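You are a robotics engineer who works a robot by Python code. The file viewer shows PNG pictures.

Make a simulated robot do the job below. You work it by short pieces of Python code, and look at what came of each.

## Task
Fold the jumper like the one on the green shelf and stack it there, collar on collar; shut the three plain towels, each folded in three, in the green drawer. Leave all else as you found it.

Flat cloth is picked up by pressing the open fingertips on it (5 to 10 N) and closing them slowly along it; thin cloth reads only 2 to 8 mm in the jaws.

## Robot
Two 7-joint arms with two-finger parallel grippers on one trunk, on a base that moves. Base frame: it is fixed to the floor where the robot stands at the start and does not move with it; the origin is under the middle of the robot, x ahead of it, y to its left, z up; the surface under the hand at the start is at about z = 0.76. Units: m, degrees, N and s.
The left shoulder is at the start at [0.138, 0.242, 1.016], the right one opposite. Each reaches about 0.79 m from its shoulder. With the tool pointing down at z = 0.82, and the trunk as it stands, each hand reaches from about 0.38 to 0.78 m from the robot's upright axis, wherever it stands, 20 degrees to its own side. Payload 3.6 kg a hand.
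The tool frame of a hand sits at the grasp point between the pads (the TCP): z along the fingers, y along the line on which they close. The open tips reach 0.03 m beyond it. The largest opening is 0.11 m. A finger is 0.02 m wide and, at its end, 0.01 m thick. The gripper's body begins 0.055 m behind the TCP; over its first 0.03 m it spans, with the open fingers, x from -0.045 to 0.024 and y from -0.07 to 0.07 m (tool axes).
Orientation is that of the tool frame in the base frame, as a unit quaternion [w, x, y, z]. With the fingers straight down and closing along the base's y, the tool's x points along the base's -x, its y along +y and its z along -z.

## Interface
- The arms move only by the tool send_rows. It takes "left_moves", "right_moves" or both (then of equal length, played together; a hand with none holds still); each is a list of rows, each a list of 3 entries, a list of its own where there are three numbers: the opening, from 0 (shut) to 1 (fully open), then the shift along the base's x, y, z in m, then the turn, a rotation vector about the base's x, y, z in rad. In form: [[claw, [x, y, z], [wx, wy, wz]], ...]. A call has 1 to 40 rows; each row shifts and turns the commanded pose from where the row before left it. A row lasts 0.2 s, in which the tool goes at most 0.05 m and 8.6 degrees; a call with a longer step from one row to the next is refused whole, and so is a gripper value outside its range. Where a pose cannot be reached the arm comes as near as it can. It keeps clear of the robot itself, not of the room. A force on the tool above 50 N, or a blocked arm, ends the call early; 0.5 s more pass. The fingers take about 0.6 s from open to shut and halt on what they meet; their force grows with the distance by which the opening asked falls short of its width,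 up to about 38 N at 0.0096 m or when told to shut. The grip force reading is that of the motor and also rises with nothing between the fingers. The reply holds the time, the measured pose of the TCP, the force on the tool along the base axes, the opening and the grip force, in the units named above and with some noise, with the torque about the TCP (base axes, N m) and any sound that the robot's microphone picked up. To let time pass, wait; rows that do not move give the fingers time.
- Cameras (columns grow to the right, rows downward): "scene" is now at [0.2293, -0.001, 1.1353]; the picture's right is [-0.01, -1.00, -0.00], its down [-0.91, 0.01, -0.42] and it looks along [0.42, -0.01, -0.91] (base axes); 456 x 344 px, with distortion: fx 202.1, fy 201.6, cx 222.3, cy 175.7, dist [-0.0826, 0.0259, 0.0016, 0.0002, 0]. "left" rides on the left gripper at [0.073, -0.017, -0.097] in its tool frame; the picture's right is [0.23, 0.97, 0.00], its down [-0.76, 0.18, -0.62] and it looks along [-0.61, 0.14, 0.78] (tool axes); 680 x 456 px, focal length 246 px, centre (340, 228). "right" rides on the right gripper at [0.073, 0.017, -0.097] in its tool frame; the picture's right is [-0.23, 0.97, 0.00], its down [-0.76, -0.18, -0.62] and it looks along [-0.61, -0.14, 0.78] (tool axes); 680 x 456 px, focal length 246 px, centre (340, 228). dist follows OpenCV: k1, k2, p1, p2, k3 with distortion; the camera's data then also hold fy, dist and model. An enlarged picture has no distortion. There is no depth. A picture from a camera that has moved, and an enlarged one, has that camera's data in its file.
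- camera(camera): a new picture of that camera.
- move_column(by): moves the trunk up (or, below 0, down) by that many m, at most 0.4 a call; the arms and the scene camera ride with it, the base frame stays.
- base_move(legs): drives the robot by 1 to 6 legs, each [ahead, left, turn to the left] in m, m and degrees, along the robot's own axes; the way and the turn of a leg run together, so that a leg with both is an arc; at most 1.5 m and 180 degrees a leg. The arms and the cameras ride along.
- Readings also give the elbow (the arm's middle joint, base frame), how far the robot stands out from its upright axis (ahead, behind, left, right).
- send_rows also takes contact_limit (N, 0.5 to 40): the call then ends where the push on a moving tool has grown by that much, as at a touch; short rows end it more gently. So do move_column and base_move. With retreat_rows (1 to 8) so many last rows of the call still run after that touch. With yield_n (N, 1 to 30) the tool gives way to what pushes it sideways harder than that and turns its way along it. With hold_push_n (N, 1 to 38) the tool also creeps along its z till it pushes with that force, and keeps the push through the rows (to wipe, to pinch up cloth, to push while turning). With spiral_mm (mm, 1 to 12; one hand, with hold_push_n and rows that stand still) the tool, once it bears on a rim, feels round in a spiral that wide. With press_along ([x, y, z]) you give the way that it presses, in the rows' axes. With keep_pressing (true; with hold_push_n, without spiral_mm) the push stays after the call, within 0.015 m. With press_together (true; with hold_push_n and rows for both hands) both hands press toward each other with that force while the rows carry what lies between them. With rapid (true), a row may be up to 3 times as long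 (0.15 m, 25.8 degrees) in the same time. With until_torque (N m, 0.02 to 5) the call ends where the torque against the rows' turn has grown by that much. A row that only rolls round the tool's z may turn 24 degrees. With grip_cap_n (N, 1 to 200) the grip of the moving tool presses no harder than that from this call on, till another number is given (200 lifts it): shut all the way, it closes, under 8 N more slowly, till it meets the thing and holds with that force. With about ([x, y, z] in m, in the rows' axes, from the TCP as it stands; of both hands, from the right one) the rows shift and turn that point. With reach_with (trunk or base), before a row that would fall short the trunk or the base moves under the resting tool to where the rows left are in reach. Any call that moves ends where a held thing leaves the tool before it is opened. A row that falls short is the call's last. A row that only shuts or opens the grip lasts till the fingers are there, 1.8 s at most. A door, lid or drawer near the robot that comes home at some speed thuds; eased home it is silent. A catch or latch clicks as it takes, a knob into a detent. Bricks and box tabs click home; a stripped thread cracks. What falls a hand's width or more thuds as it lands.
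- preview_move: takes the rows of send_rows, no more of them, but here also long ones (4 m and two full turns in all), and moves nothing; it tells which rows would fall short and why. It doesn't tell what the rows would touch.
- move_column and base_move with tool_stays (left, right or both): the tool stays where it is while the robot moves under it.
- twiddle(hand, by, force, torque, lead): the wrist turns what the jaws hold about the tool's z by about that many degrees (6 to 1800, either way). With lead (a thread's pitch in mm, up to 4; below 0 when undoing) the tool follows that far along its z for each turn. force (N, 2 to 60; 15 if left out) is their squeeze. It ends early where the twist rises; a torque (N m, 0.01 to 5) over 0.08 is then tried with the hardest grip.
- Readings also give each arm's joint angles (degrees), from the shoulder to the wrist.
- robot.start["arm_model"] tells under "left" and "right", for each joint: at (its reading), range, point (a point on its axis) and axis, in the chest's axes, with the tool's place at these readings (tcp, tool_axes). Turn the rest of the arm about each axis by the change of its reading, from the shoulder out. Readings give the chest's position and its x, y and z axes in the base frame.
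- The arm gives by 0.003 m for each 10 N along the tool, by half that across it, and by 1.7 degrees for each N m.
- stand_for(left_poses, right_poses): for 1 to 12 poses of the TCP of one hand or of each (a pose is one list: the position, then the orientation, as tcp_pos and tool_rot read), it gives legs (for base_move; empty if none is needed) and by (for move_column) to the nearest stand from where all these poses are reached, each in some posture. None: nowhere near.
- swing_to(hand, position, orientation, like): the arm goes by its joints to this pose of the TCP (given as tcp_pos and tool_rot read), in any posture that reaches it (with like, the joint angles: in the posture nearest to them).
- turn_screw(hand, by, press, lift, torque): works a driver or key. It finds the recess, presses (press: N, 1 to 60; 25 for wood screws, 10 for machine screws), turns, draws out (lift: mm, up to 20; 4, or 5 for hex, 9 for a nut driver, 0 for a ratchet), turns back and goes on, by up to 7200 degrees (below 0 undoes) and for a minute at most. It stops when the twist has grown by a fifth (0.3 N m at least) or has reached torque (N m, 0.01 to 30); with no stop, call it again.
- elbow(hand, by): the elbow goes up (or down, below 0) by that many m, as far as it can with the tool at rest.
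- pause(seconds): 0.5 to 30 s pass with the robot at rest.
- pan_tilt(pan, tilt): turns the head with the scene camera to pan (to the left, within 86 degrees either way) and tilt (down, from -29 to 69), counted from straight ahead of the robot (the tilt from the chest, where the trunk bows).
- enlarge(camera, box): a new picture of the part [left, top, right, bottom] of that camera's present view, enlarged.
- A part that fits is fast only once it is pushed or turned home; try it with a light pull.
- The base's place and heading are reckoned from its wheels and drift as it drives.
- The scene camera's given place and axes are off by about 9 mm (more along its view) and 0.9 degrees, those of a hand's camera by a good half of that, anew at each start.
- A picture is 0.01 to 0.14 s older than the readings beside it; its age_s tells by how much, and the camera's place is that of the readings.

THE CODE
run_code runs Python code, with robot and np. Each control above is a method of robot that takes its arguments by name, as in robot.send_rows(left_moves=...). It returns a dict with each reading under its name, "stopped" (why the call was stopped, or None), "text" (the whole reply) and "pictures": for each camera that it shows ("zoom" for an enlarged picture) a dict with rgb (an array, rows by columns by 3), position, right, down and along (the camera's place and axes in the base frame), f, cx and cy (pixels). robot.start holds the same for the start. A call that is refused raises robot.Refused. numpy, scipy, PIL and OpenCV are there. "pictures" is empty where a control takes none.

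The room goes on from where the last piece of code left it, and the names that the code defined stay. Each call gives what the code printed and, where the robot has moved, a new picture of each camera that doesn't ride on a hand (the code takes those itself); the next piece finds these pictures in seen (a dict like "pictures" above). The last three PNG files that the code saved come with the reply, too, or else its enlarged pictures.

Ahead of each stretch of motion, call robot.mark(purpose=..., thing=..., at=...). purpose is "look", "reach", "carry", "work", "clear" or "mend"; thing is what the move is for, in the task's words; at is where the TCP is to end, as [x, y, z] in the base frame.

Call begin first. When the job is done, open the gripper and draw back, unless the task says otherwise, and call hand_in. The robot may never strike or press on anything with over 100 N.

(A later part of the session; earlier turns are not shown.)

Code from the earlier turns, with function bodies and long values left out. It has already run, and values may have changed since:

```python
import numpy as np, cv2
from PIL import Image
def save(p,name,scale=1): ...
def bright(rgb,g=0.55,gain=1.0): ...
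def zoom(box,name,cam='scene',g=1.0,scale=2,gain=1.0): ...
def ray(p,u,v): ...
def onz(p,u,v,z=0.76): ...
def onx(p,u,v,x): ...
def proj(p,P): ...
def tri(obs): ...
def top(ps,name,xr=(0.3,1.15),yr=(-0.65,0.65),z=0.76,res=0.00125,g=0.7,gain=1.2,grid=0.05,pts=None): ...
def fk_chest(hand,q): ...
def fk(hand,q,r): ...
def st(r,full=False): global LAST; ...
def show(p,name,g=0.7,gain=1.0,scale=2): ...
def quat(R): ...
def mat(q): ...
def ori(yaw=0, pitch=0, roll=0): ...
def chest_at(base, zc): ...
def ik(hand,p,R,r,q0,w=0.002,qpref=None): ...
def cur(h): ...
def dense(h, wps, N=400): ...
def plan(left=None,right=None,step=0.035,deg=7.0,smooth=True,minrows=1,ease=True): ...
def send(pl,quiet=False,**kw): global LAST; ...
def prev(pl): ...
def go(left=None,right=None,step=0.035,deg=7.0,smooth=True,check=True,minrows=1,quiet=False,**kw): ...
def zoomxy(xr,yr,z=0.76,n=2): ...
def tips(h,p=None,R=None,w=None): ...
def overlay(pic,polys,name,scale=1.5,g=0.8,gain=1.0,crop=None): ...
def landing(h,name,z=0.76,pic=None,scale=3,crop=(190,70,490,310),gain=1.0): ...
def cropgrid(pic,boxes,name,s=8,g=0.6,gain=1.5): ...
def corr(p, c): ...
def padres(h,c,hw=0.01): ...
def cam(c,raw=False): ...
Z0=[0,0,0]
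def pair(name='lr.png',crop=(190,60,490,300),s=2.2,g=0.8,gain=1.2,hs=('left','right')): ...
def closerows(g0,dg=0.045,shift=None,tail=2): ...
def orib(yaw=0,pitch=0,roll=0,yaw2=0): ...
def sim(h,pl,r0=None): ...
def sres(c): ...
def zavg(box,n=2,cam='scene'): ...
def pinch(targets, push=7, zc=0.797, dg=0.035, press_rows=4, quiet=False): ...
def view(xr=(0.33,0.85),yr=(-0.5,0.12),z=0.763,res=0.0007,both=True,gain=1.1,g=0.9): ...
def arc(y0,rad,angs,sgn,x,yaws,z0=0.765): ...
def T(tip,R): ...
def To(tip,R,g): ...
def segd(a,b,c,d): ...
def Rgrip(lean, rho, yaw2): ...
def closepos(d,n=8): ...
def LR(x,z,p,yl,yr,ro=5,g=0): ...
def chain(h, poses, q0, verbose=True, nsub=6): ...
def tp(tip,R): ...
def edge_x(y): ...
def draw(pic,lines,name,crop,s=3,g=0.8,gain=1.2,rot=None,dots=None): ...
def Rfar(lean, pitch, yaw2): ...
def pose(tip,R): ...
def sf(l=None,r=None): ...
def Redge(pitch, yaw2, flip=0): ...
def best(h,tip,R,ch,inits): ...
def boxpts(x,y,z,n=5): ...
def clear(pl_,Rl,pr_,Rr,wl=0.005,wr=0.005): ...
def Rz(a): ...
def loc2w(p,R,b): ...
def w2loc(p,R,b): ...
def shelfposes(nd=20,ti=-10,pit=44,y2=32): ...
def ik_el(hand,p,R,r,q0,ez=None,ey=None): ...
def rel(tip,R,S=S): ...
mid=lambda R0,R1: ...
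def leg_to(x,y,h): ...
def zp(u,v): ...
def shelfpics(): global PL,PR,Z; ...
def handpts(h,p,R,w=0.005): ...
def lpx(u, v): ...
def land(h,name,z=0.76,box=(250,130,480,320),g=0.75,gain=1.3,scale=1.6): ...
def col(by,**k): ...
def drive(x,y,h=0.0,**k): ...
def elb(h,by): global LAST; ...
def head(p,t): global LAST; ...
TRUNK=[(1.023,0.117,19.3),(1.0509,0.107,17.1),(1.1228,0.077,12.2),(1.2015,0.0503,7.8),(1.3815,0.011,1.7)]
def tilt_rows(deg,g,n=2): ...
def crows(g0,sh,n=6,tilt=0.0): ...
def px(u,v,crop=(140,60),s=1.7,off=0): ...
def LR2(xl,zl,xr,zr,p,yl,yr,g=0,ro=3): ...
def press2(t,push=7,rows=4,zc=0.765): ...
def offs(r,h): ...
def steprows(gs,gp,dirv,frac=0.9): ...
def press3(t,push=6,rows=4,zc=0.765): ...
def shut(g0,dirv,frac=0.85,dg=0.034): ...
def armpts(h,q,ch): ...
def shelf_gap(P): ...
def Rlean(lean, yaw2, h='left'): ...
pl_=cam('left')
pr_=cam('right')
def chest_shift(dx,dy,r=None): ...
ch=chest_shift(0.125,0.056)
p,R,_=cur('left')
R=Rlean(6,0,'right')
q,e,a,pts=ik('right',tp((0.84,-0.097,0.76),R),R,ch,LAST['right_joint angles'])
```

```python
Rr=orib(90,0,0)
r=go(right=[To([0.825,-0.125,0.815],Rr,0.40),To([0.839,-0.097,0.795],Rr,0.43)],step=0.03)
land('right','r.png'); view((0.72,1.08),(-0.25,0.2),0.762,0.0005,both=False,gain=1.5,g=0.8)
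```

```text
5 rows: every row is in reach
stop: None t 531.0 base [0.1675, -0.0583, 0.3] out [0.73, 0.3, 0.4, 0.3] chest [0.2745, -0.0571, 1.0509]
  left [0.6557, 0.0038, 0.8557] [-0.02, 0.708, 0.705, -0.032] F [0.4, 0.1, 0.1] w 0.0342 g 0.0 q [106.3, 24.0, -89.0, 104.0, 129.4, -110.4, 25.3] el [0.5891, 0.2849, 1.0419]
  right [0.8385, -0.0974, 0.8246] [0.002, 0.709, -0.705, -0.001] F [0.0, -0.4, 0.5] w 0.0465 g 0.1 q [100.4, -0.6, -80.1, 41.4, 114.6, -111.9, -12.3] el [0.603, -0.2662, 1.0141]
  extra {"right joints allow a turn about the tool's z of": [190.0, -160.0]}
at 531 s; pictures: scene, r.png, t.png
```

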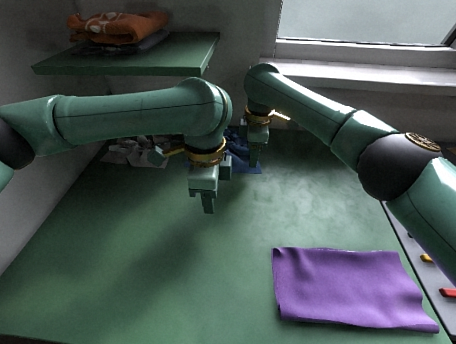

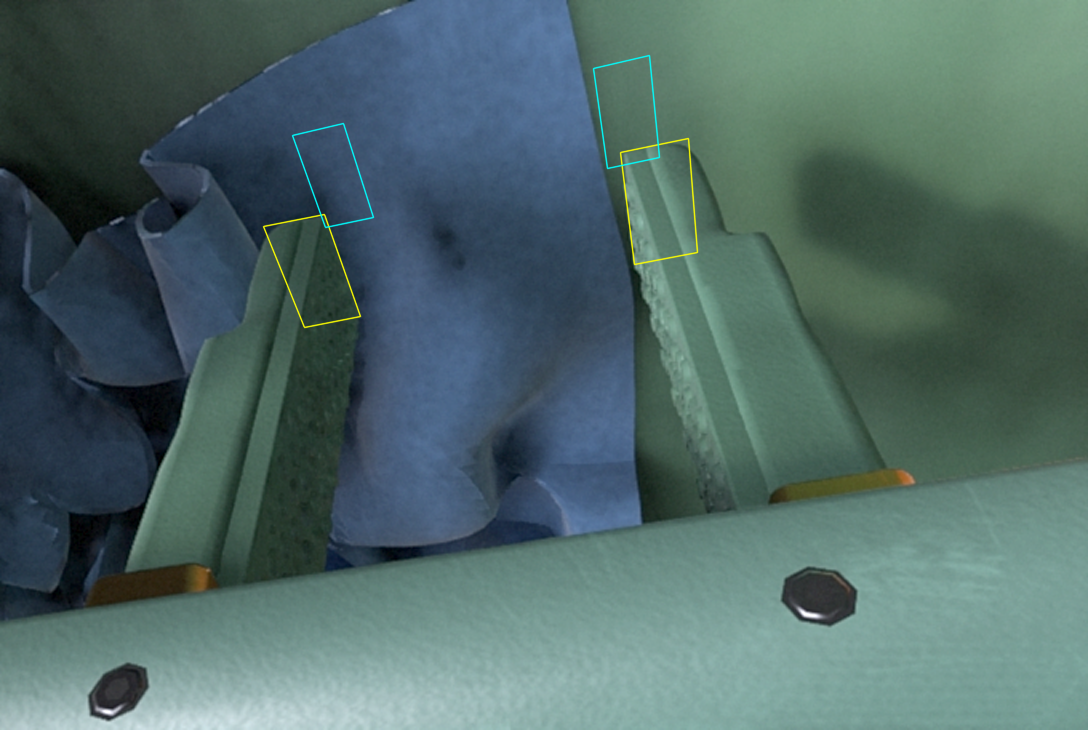

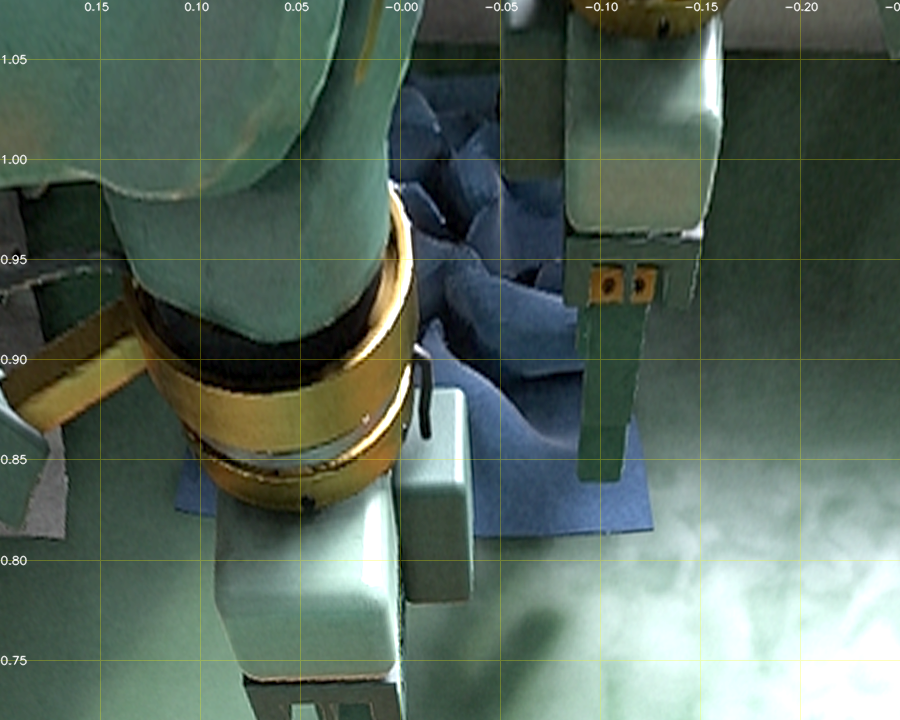

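```python
pr_=cam('right')
top([pr_],'t.png',xr=(0.78,0.95),yr=(-0.16,0.0),res=0.0002,z=0.761,g=0.8,gain=1.5,grid=0.01)
```

```text
at 531 s; pictures: t.png
```

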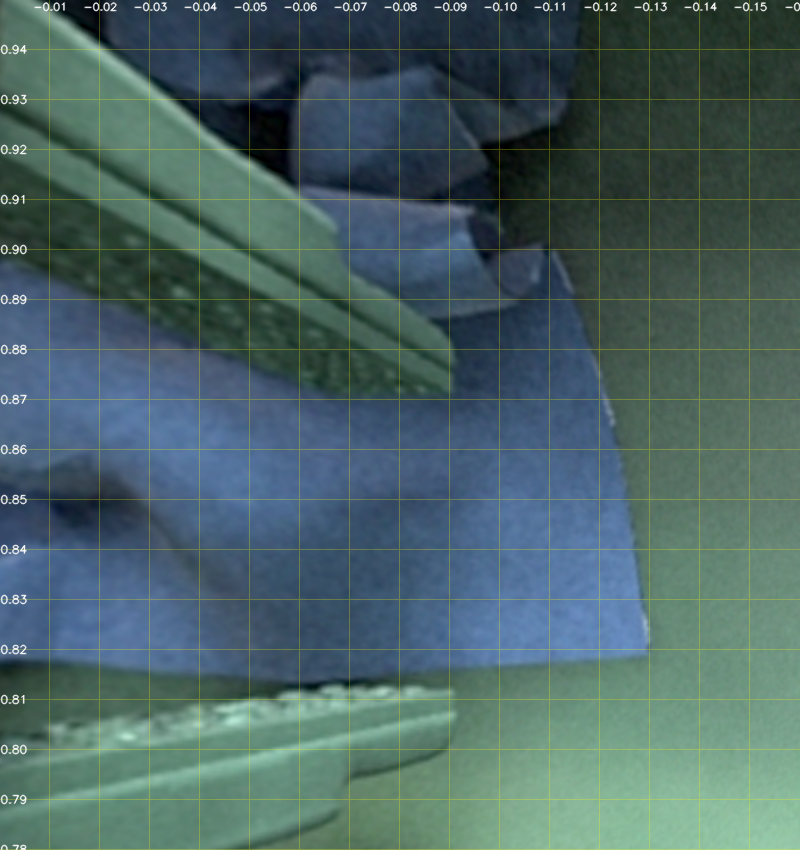

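```python
Rr=orib(90,0.4,0)
r=press3({'right':((0.849,-0.107),Rr,0.43)},push=7)
show(zavg([250,130,480,320],2,'right'),'r.png',0.75,1.3,1.3)
```

```text
right [0.8492, -0.1064, 0.7892] [1.5, -0.2, 7.6] offset [-0.026  0.007]
at 533 s; pictures: scene, r.png
```

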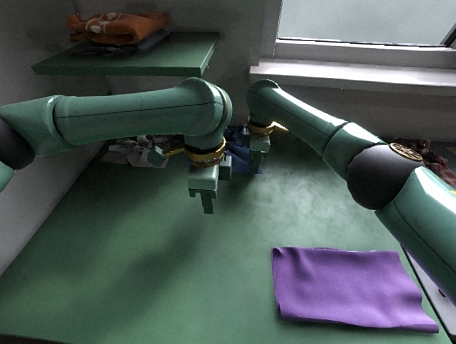

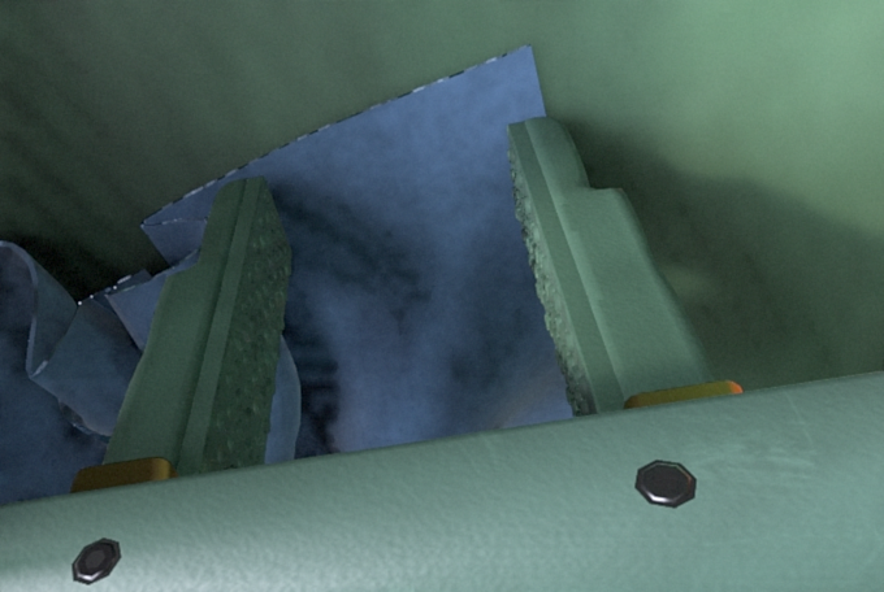

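```python
rows=[[0.43,Z0,[0,np.radians(0.7),0]]]+[[0.43,Z0,Z0]]*2
r=send({'right_moves':rows},hold_push_n=7,quiet=True); print(r['right_tcp_pos'],r['right_wrist_force'],offs(r,'right'))
```

```text
[0.8494, -0.1063, 0.7891] [1.4, 0.2, 6.3] [-0.007  0.004]
at 534 s; pictures: scene
```

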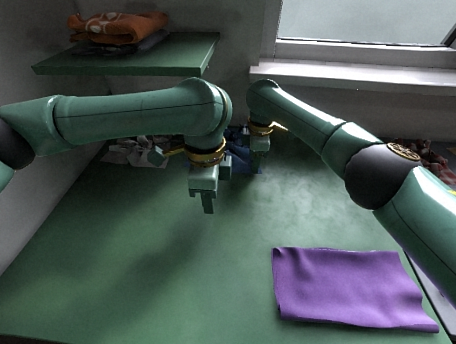

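```python
print(LAST['right_joint angles'])
rows=shut(0.43,[1,0],frac=0.35)
print(prev({'right_moves':rows}))
r=send({'right_moves':rows},hold_push_n=7,quiet=True); print(r['right_tcp_pos'],r['right_wrist_force'],r['right_width'],r['right_grasp_force'],r['right_joint angles'])
show(zavg([250,130,480,320],2,'right'),'r.png',0.75,1.3,1.3)
```

```text
[97.5, -3.3, -79.7, 33.0, 109.4, -106.5, -20.2]
13 rows: every row is in reach
True
[0.8569, -0.1065, 0.7896] [-0.8, -0.1, 6.6] 0.0031 3.9 [98.2, -7.6, -78.6, 23.4, 108.2, -105.2, -25.8]
at 544 s; pictures: scene, r.png
```

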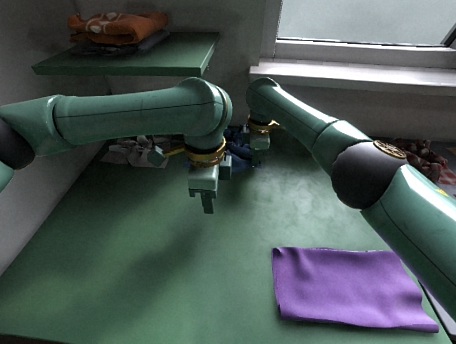

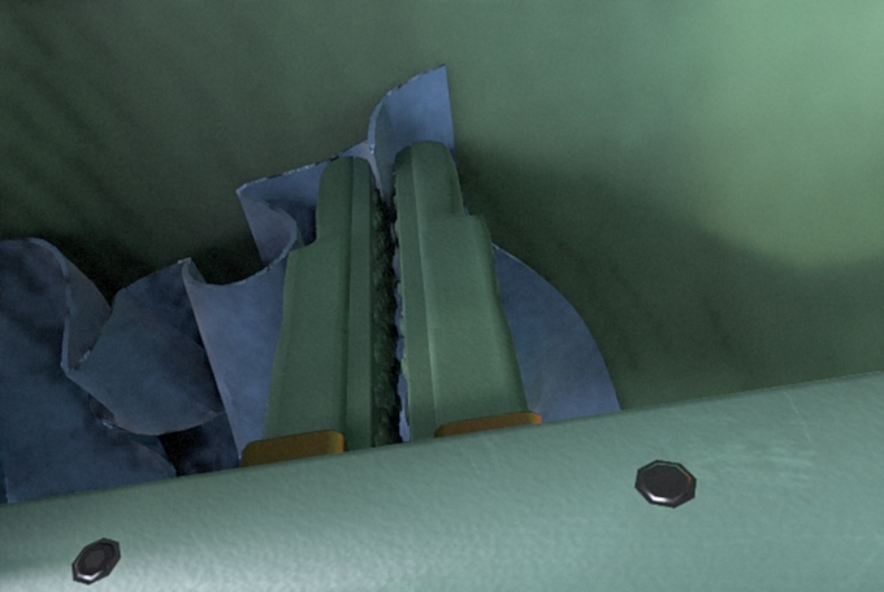

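```python
robot.mark(purpose='carry',thing='blue towel, out from under the shelf',at=[0.735,-0.24,0.81])
r=go(right=[T([0.848,-0.110,0.774],orib(90,0,0,-2)),T([0.80,-0.155,0.78],orib(90,0,0,-10)),T([0.735,-0.24,0.78],orib(90,0,0,-20))],step=0.028)
view((0.62,1.08),(-0.35,0.2),0.762,0.0006,both=True,gain=1.4,g=0.8); show(cam('left'),'l.png',0.7,1.2,1.5)
```

```text
8 rows: every row is in reach
stop: None t 546.3 base [0.1675, -0.0583, 0.3] out [0.63, 0.3, 0.4, 0.48] chest [0.2745, -0.0573, 1.0509]
  left [0.6557, 0.0038, 0.8557] [-0.02, 0.708, 0.705, -0.032] F [0.6, 0.1, -0.1] w 0.0342 g 0.0 q [106.3, 24.0, -88.9, 104.0, 129.4, -110.4, 25.3] el [0.5891, 0.2861, 1.041]
  right [0.7359, -0.2406, 0.8073] [0.003, -0.576, 0.818, 0.001] F [0.4, 0.4, 0.2] w 0.0031 g 4.6 q [95.5, 37.9, -82.3, 95.5, 116.9, -110.9, 22.7] el [0.553, -0.4671, 0.9961]
  extra {"right joints allow a turn about the tool's z of": [180.0, -220.0]}
at 546 s; pictures: scene, z1.png, t.png, l.png
```

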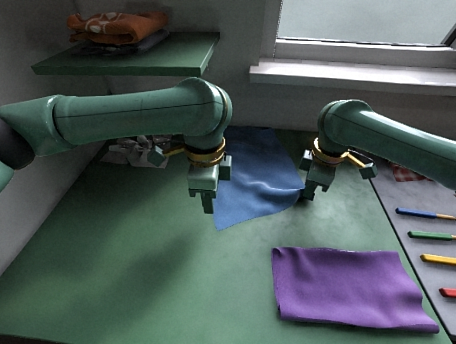

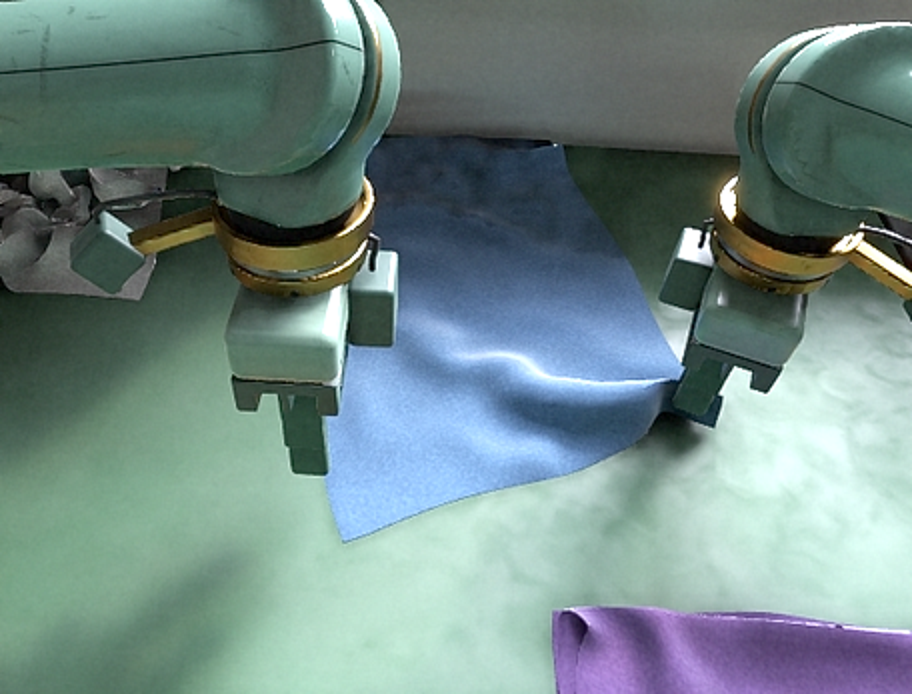

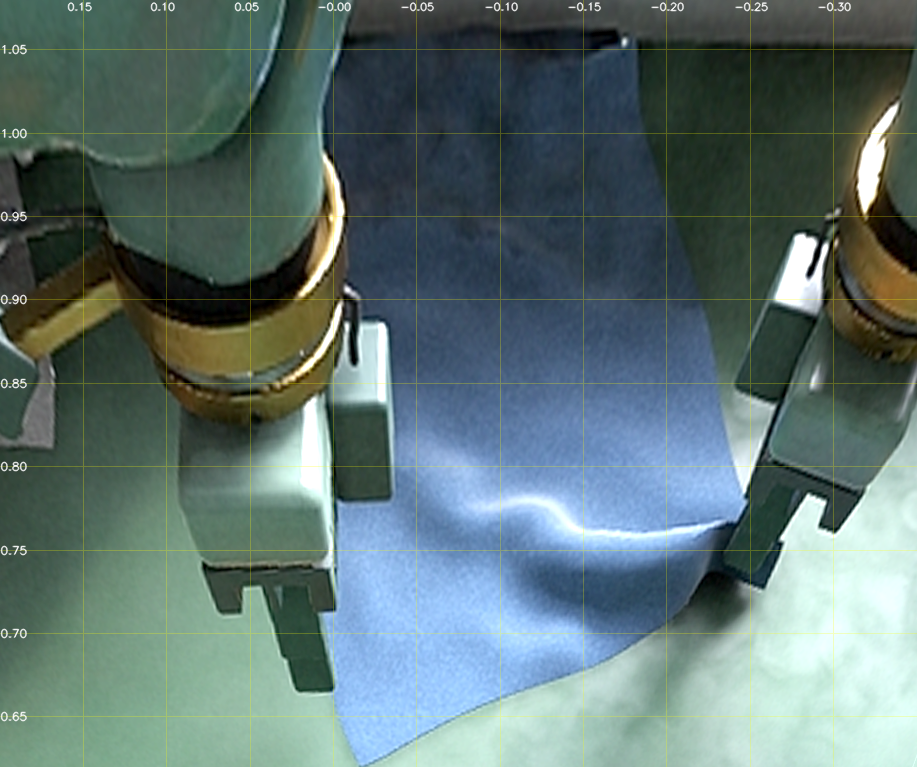

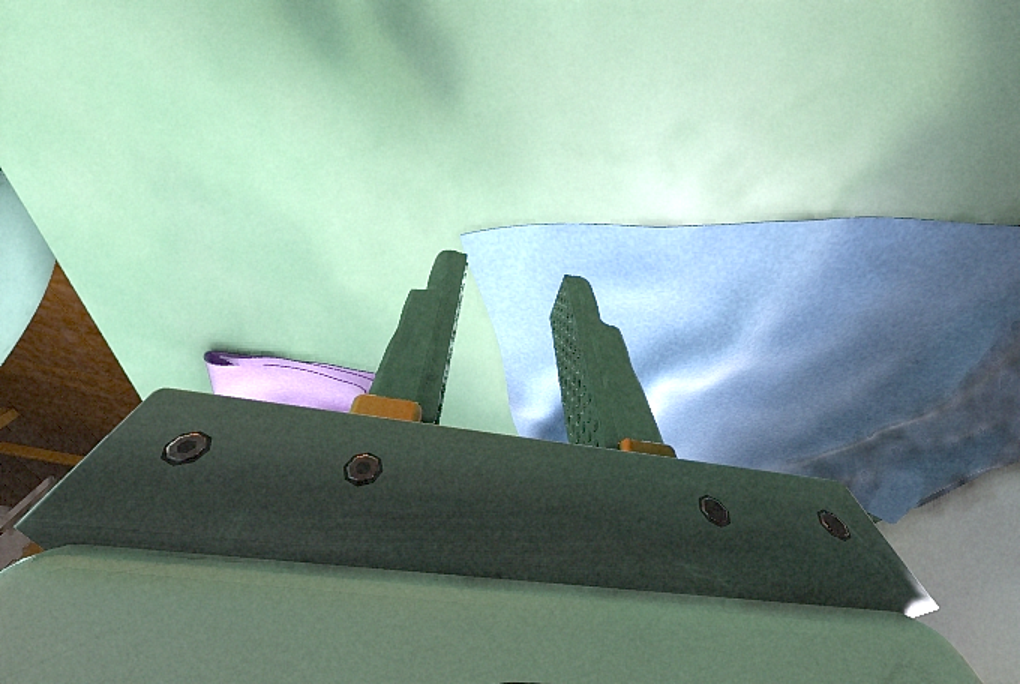

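```python
pl_=cam('left')
top([pl_],'t.png',xr=(0.58,0.78),yr=(-0.14,0.06),res=0.00025,z=0.761,g=1.0,gain=1.0,grid=0.01)
```

```text
at 546 s; pictures: t.png
```

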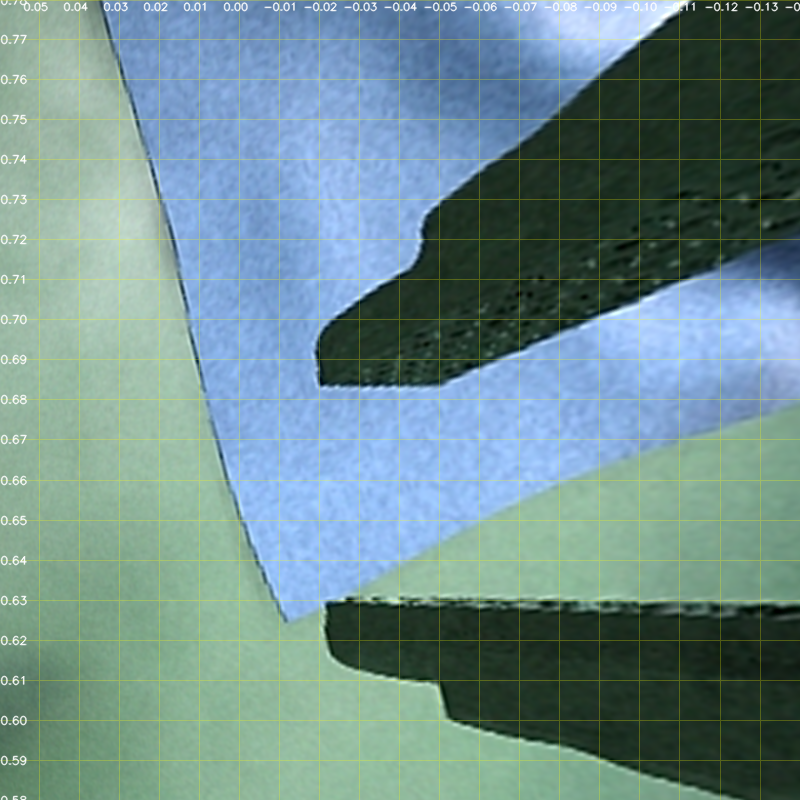

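```python
robot.mark(purpose='reach',thing='blue towel, left near corner',at=[0.662,-0.016,0.788])
Rl=orib(-90,0.0,0,22)
r=go(left=[To([0.662,-0.016,0.783],Rl,0.43)],step=0.02,deg=6,quiet=True)
r=press3({'left':((0.662,-0.016),Rl,0.43)},push=7)
o=offs(r,'left'); print('along',o@[np.cos(np.radians(22)),np.sin(np.radians(22))])
show(zavg([220,130,450,320],2,'left'),'l.png',0.9,1.1,1.3)
```

```text
5 rows: every row is in reach
left [0.6615, -0.0151, 0.7871] [1.1, 0.6, 6.5] offset [-0.027 -0.003]
along -0.02571472700331395
at 550 s; pictures: scene, l.png
```

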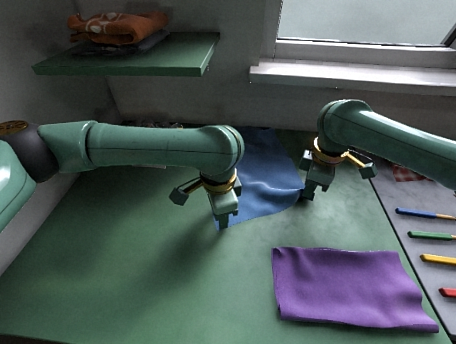

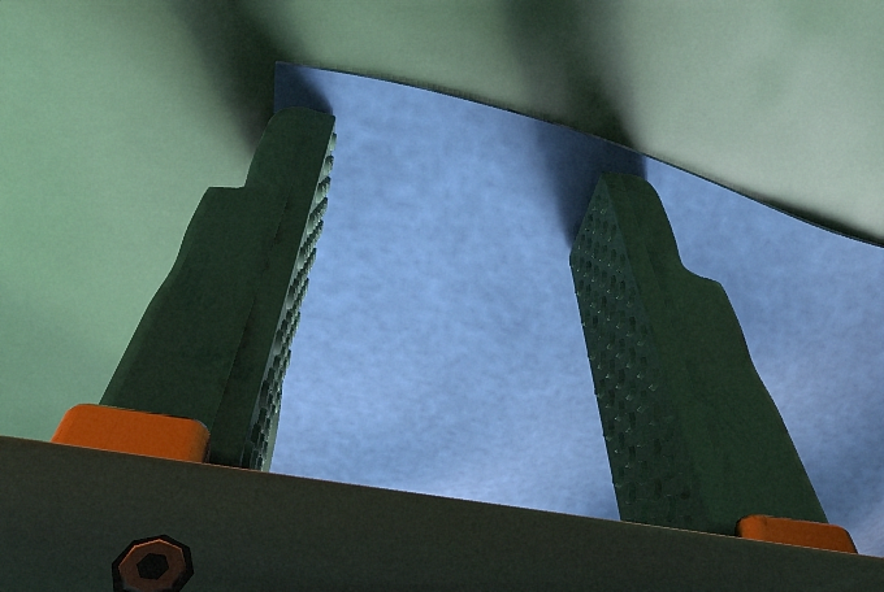

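```python
def level(h,yaw2,g,tol=0.014,push=7,step=0.7,maxn=3):
    u=np.array([np.cos(np.radians(yaw2)),np.sin(np.radians(yaw2))]); ax=np.array([-u[1],u[0],0])
    for i in range(maxn):
        o=offs(LAST,h)@u; print(h,'along %.3f'%o, LAST[h+'_wrist_force'])
        if abs(o)<tol: return True
        w=np.radians(step)*(1 if o<0 else -1)*(1 if abs(o)>0.02 else 0.6)
        send({h+'_moves':[[g,Z0,list(map(float,ax*w))]]+[[g,Z0,Z0]]*2},hold_push_n=push,quiet=True)
    o=offs(LAST,h)@u; print(h,'along %.3f'%o); return abs(o)<tol
if level('left',22,0.43,maxn=2):
    u=[np.cos(np.radians(22)),np.sin(np.radians(22))]
    r=send({'left_moves':shut(0.43,u)},hold_push_n=7,quiet=True); print(r['left_tcp_pos'],r['left_wrist_force'],r['left_width'],r['left_grasp_force'],r['right_width'])
show(zavg([220,130,450,320],2,'left'),'l.png',0.9,1.1,1.3)
```

```text
left along -0.026 [1.1, 0.6, 6.5]
left along 0.008 [0.3, 1.4, 6.7]
[0.6765, -0.0093, 0.7872] [-1.0, -0.5, 7.3] 0.0025 38.5 0.0031
at 553 s; pictures: scene, l.png
```

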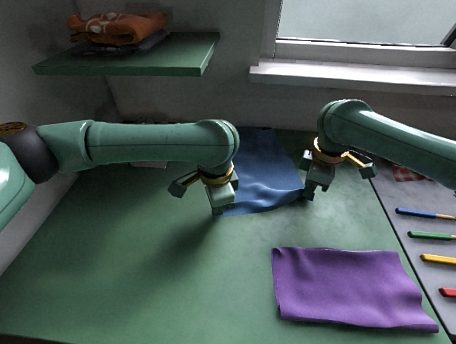

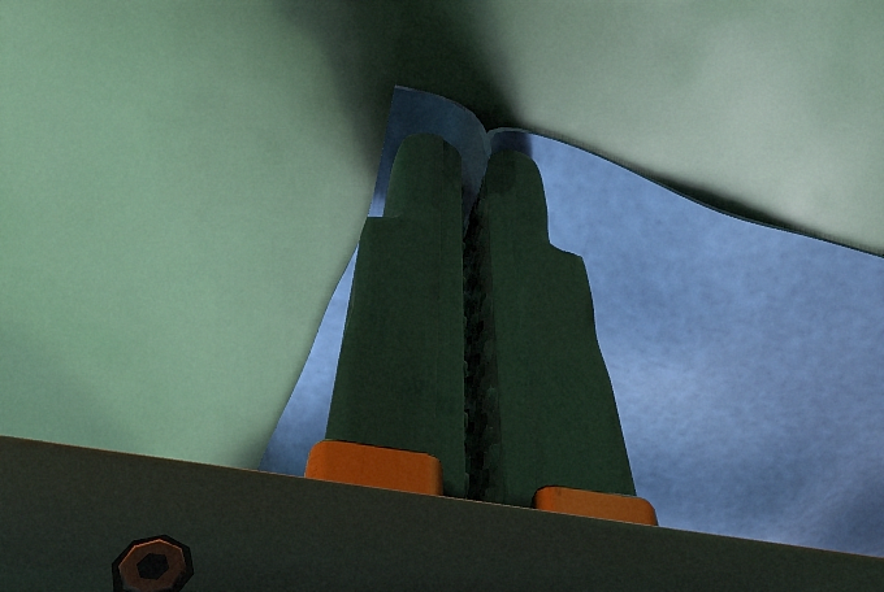

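```python
print(LAST['right_grasp_force'],LAST['right_width'])
robot.mark(purpose='carry',thing='blue towel, to the free strip on the right',at=[0.75,-0.166,1.045])
L=[T([0.682,-0.011,0.785],orib(-90,0,0,19)),T([0.722,-0.025,0.87],orib(-90,8,-2,8)),LR2(0.755,1.015,0.755,1.015,22,-0.062,-0.298)[0]]
Rr_=[T([0.737,-0.242,0.792],orib(90,0,0,-16)),T([0.745,-0.260,0.872],orib(90,8,2,-7)),LR2(0.755,1.015,0.755,1.015,22,-0.062,-0.298)[1]]
pl=plan(left=L,right=Rr_,step=0.032)
S=sim('left',pl); print([round(shelf_gap(armpts('left',q,LAST)),3) for q,e,pts in S], [round(pts[3][1],2) for q,e,pts in S])
if prev(pl) and min(shelf_gap(armpts('left',q,LAST)) for q,e,pts in S)>0.015: r=send(pl)
```

```text
3.9 0.0031
[np.float64(0.065), np.float64(0.063), np.float64(0.059), np.float64(0.045), np.float64(0.022), np.float64(0.019), np.float64(0.023), np.float64(0.032), np.float64(0.055), np.float64(0.063)] [np.float64(0.27), np.float64(0.26), np.float64(0.26), np.float64(0.25), np.float64(0.25), np.float64(0.24), np.float64(0.24), np.float64(0.23), np.float64(0.22), np.float64(0.22)]
10 rows: every row is in reach
stop: None t 555.7 base [0.1675, -0.0583, 0.3] out [0.61, 0.3, 0.33, 0.53] chest [0.2745, -0.0574, 1.0507]
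  left [0.745, -0.0599, 1.04] [0.151, 0.69, 0.698, 0.117] F [-0.2, 0.0, -0.9] w 0.0025 g 38.0 q [126.3, 11.1, -83.2, 85.8, 125.4, -114.5, 23.4] el [0.586, 0.2171, 1.151]
  right [0.7444, -0.2995, 1.042] [0.152, -0.689, 0.699, -0.118] F [0.1, 0.2, 0.0] w 0.0031 g 4.1 q [118.0, 49.1, -71.7, 103.8, 129.4, -123.2, 7.5] el [0.513, -0.516, 1.097]
  extra {"left joints allow a turn about the tool's z of": [220.0, -190.0], "right joints allow a turn about the tool's z of": [180.0, -200.0]}
at 556 s; pictures: scene
```

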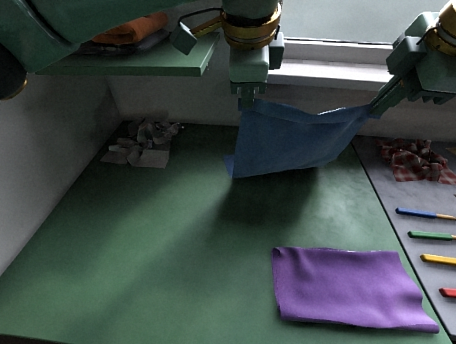

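```python
r=drive(0.150,-0.185,0)
view((0.55,1.08),(-0.5,0.05),0.762,0.0006,both=True,gain=1.4,g=0.8)
ims=[bright(cam(h)['rgb'],0.7,1.3) for h in ('left','right')]; Image.fromarray(np.hstack(ims)).save('lr.png')
```

```text
stop: None t 558.1 base [0.1502, -0.1817, 0.1] out [0.61, 0.32, 0.33, 0.53] chest [0.2575, -0.1839, 1.0508]
  left [0.7278, -0.1876, 1.0394] [0.151, 0.691, 0.697, 0.117] F [0.1, 0.0, -0.7] w 0.0025 g 37.8 q [126.2, 11.1, -83.3, 85.8, 125.4, -114.5, 23.4] el [0.5701, 0.089, 1.1511]
  right [0.7259, -0.4273, 1.0422] [0.151, -0.687, 0.7, -0.119] F [0.1, -0.1, 0.1] w 0.0031 g 3.7 q [118.0, 49.2, -71.7, 103.9, 129.4, -123.2, 7.6] el [0.4949, -0.644, 1.097]
at 559 s; pictures: scene, z1.png, t.png, lr.png
```

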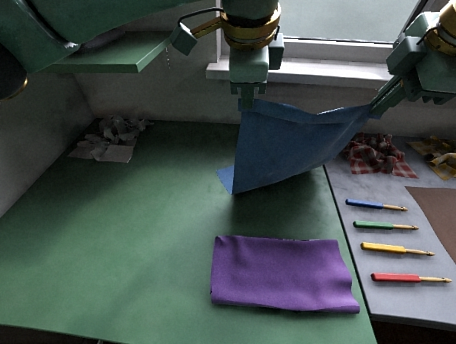

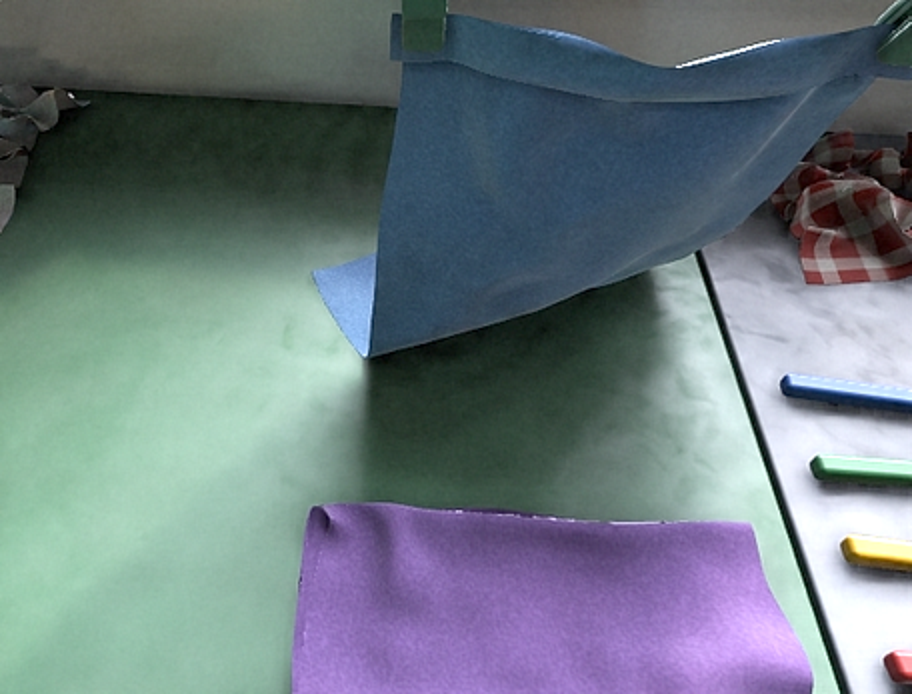

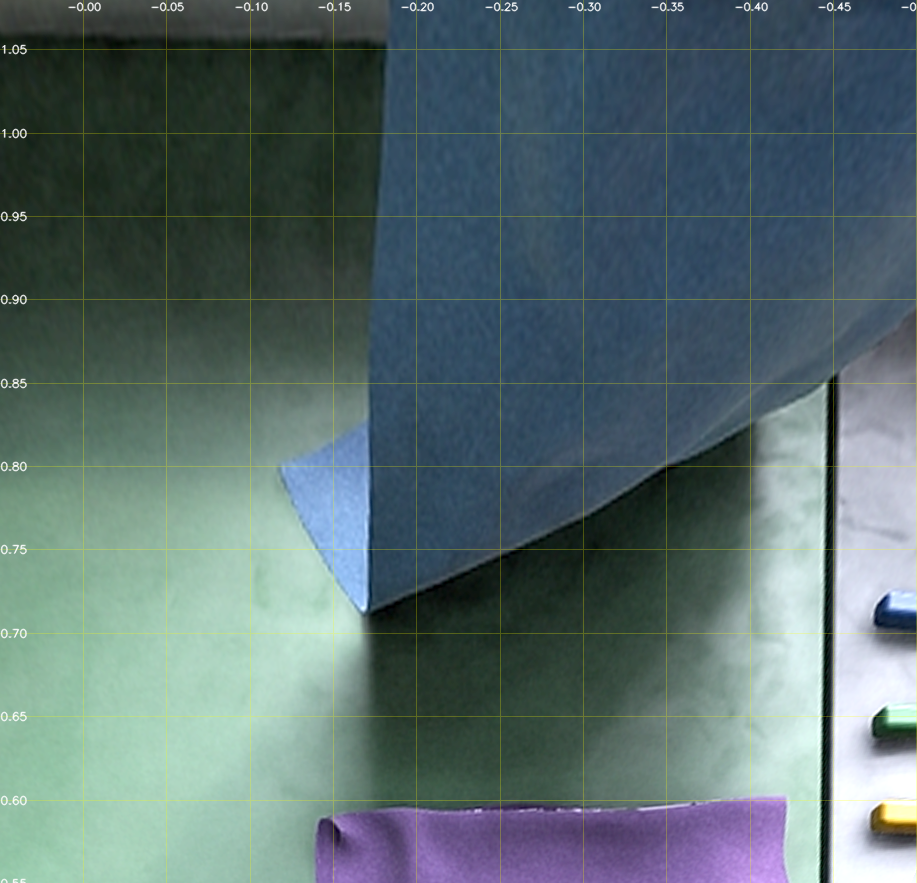

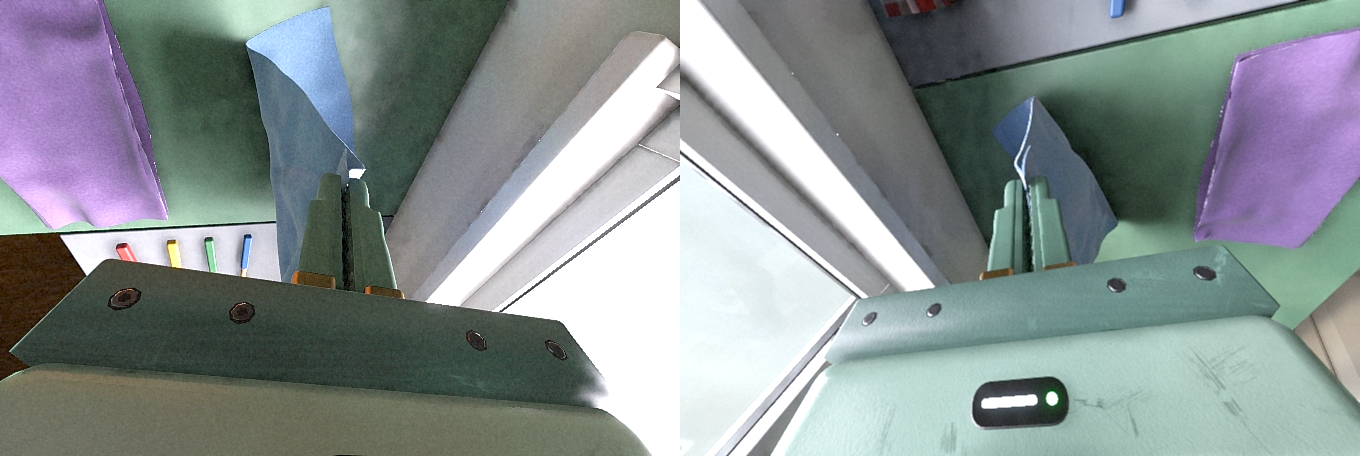

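```python
robot.mark(purpose='carry',thing='blue towel, laid out flat behind the purple one',at=[0.635,-0.166,0.90])
yl,yr=-0.165,-0.403
W=[LR2(0.79,1.10,0.79,1.10,35,-0.176,-0.414),LR2(0.86,1.148,0.86,1.148,46,yl,yr),LR2(0.905,1.150,0.905,1.150,50,yl,yr)]
W2=[LR2(x,z,x,z,p,yl,yr) for x,z,p in [(0.902,1.125,47),(0.858,1.08,39),(0.778,1.0,25),(0.70,0.928,10),(0.635,0.875,0)]]
pl=plan(left=[w[0] for w in W+W2],right=[w[1] for w in W+W2],step=0.03)
if prev(pl):
    r=go(left=[w[0] for w in W],right=[w[1] for w in W],step=0.03,check=False)
    r=go(left=[w[0] for w in W2],right=[w[1] for w in W2],step=0.026,check=False)
    view((0.55,1.08),(-0.5,0.05),0.762,0.0006,both=True,gain=1.4,g=0.8)
    ims=[bright(cam(h)['rgb'],0.7,1.3) for h in ('left','right')]; Image.fromarray(np.hstack(ims)).save('lr.png')
```

```text
21 rows: every row is in reach
stop: None t 561.2 base [0.1502, -0.1815, 0.1] out [0.76, 0.32, 0.3, 0.45] chest [0.2577, -0.1838, 1.0508]
  left [0.8826, -0.1632, 1.169] [0.317, 0.632, 0.648, 0.283] F [0.0, -0.3, -0.5] w 0.0025 g 37.8 q [128.4, 2.0, -74.9, 52.7, 89.8, -97.6, -9.3] el [0.565, 0.041, 1.166]
  right [0.8824, -0.4044, 1.1695] [0.315, -0.635, 0.647, -0.281] F [0.5, 0.1, 0.6] w 0.0031 g 4.0 q [118.9, 28.4, -59.5, 70.9, 90.4, -104.5, -21.1] el [0.5531, -0.5521, 1.1181]
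  extra {"left joints allow a turn about the tool's z of": [160.0, -180.0], "right joints allow a turn about the tool's z of": [190.0, -150.0]}
stop: None t 564.9 base [0.1502, -0.1815, 0.1] out [0.54, 0.32, 0.36, 0.54] chest [0.2575, -0.184, 1.0509]
  left [0.6337, -0.1647, 0.905] [0.017, 0.708, 0.706, -0.019] F [0.4, -0.1, -0.3] w 0.0025 g 38.0 q [113.7, 18.5, -88.4, 103.1, 132.1, -108.4, 29.5] el [0.579, 0.1292, 1.0811]
  right [0.6342, -0.4037, 0.9048] [0.02, -0.704, 0.71, 0.015] F [0.3, 0.1, 0.4] w 0.0031 g 4.1 q [106.6, 53.1, -79.6, 117.9, 135.2, -118.6, 15.7] el [0.4862, -0.658, 1.048]
  extra {"left joints allow a turn about the tool's z of": [240.0, -190.0], "right joints allow a turn about the tool's z of": [190.0, -220.0]}
at 565 s; pictures: scene, z1.png, t.png, lr.png
```

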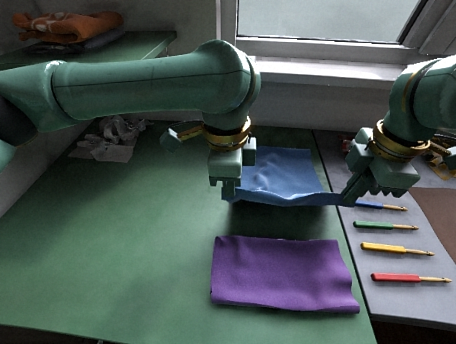

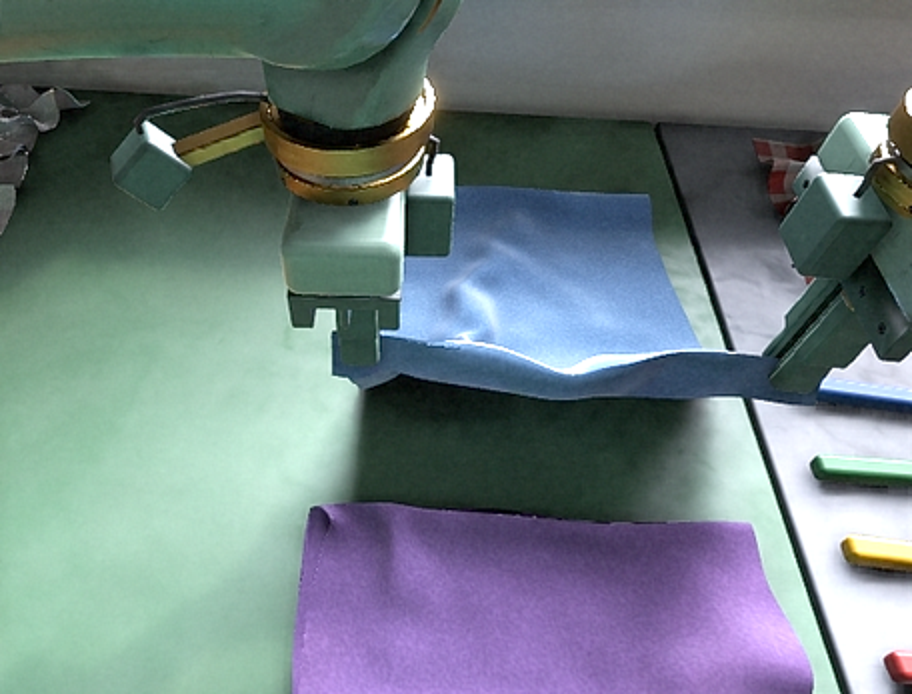

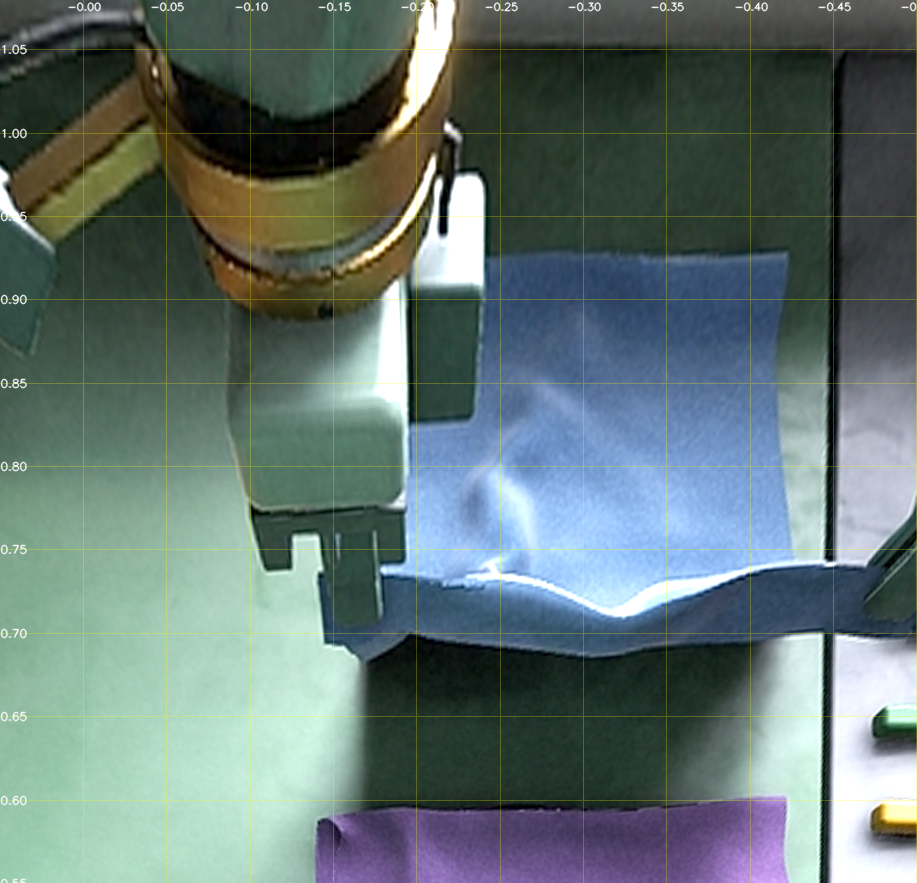

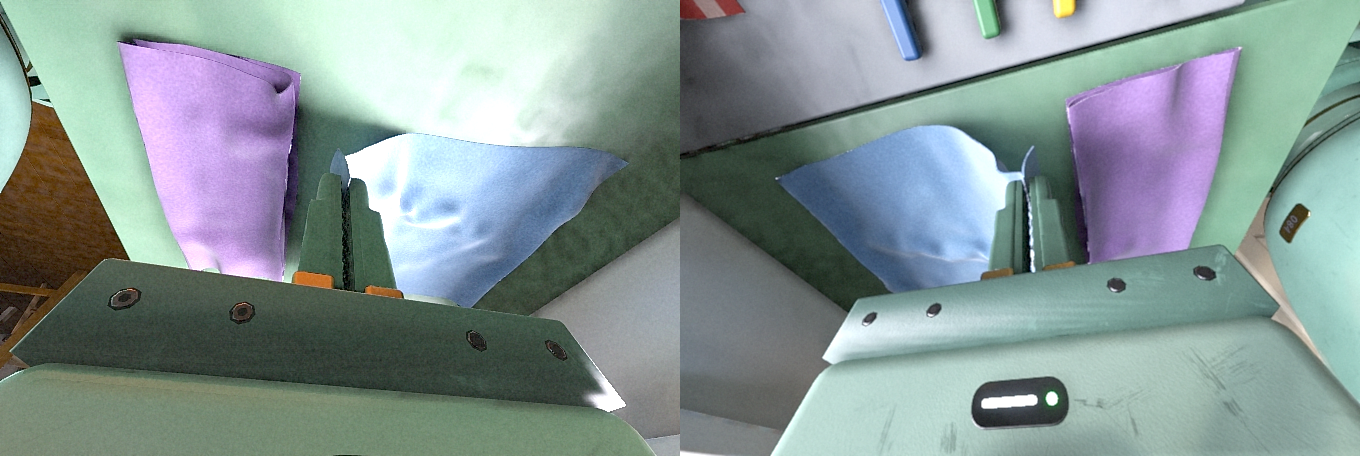

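```python
robot.mark(purpose='work',thing='blue towel, first fold',at=[0.738,-0.165,0.80])
W=[LR2(x,z,x,z,p,yl,yr) for x,z,p in [(0.645,0.852,-3),(0.682,0.832,-10),(0.716,0.798,-17),(0.728,0.773,-21)]]
r=go(left=[w[0] for w in W],right=[w[1] for w in W],step=0.022,deg=5)
view((0.55,1.0),(-0.5,-0.05),0.762,0.0005,both=True,gain=1.4,g=0.8)
pair('lr.png',crop=(170,60,510,300),s=2.0,g=0.8,gain=1.1)
```

```text
8 rows: every row is in reach
stop: None t 567.1 base [0.1502, -0.1815, 0.1] out [0.71, 0.32, 0.3, 0.44] chest [0.2575, -0.1837, 1.0509]
  left [0.7401, -0.1627, 0.8008] [-0.109, 0.697, 0.693, -0.147] F [0.3, 0.1, 0.6] w 0.0025 g 38.3 q [99.4, 0.7, -88.5, 46.1, 142.2, -121.4, -2.4] el [0.586, 0.0318, 1.0042]
  right [0.739, -0.4051, 0.8011] [0.111, 0.698, -0.691, -0.149] F [0.4, -0.2, 0.6] w 0.0031 g 4.1 q [97.0, 30.2, -84.4, 65.7, 142.7, -128.3, -8.2] el [0.5561, -0.5571, 0.998]
  extra {"left joints allow a turn about the tool's z of": [190.0, -190.0], "right joints allow a turn about the tool's z of": [210.0, -190.0]}
at 567 s; pictures: scene, z1.png, t.png, lr.png
```

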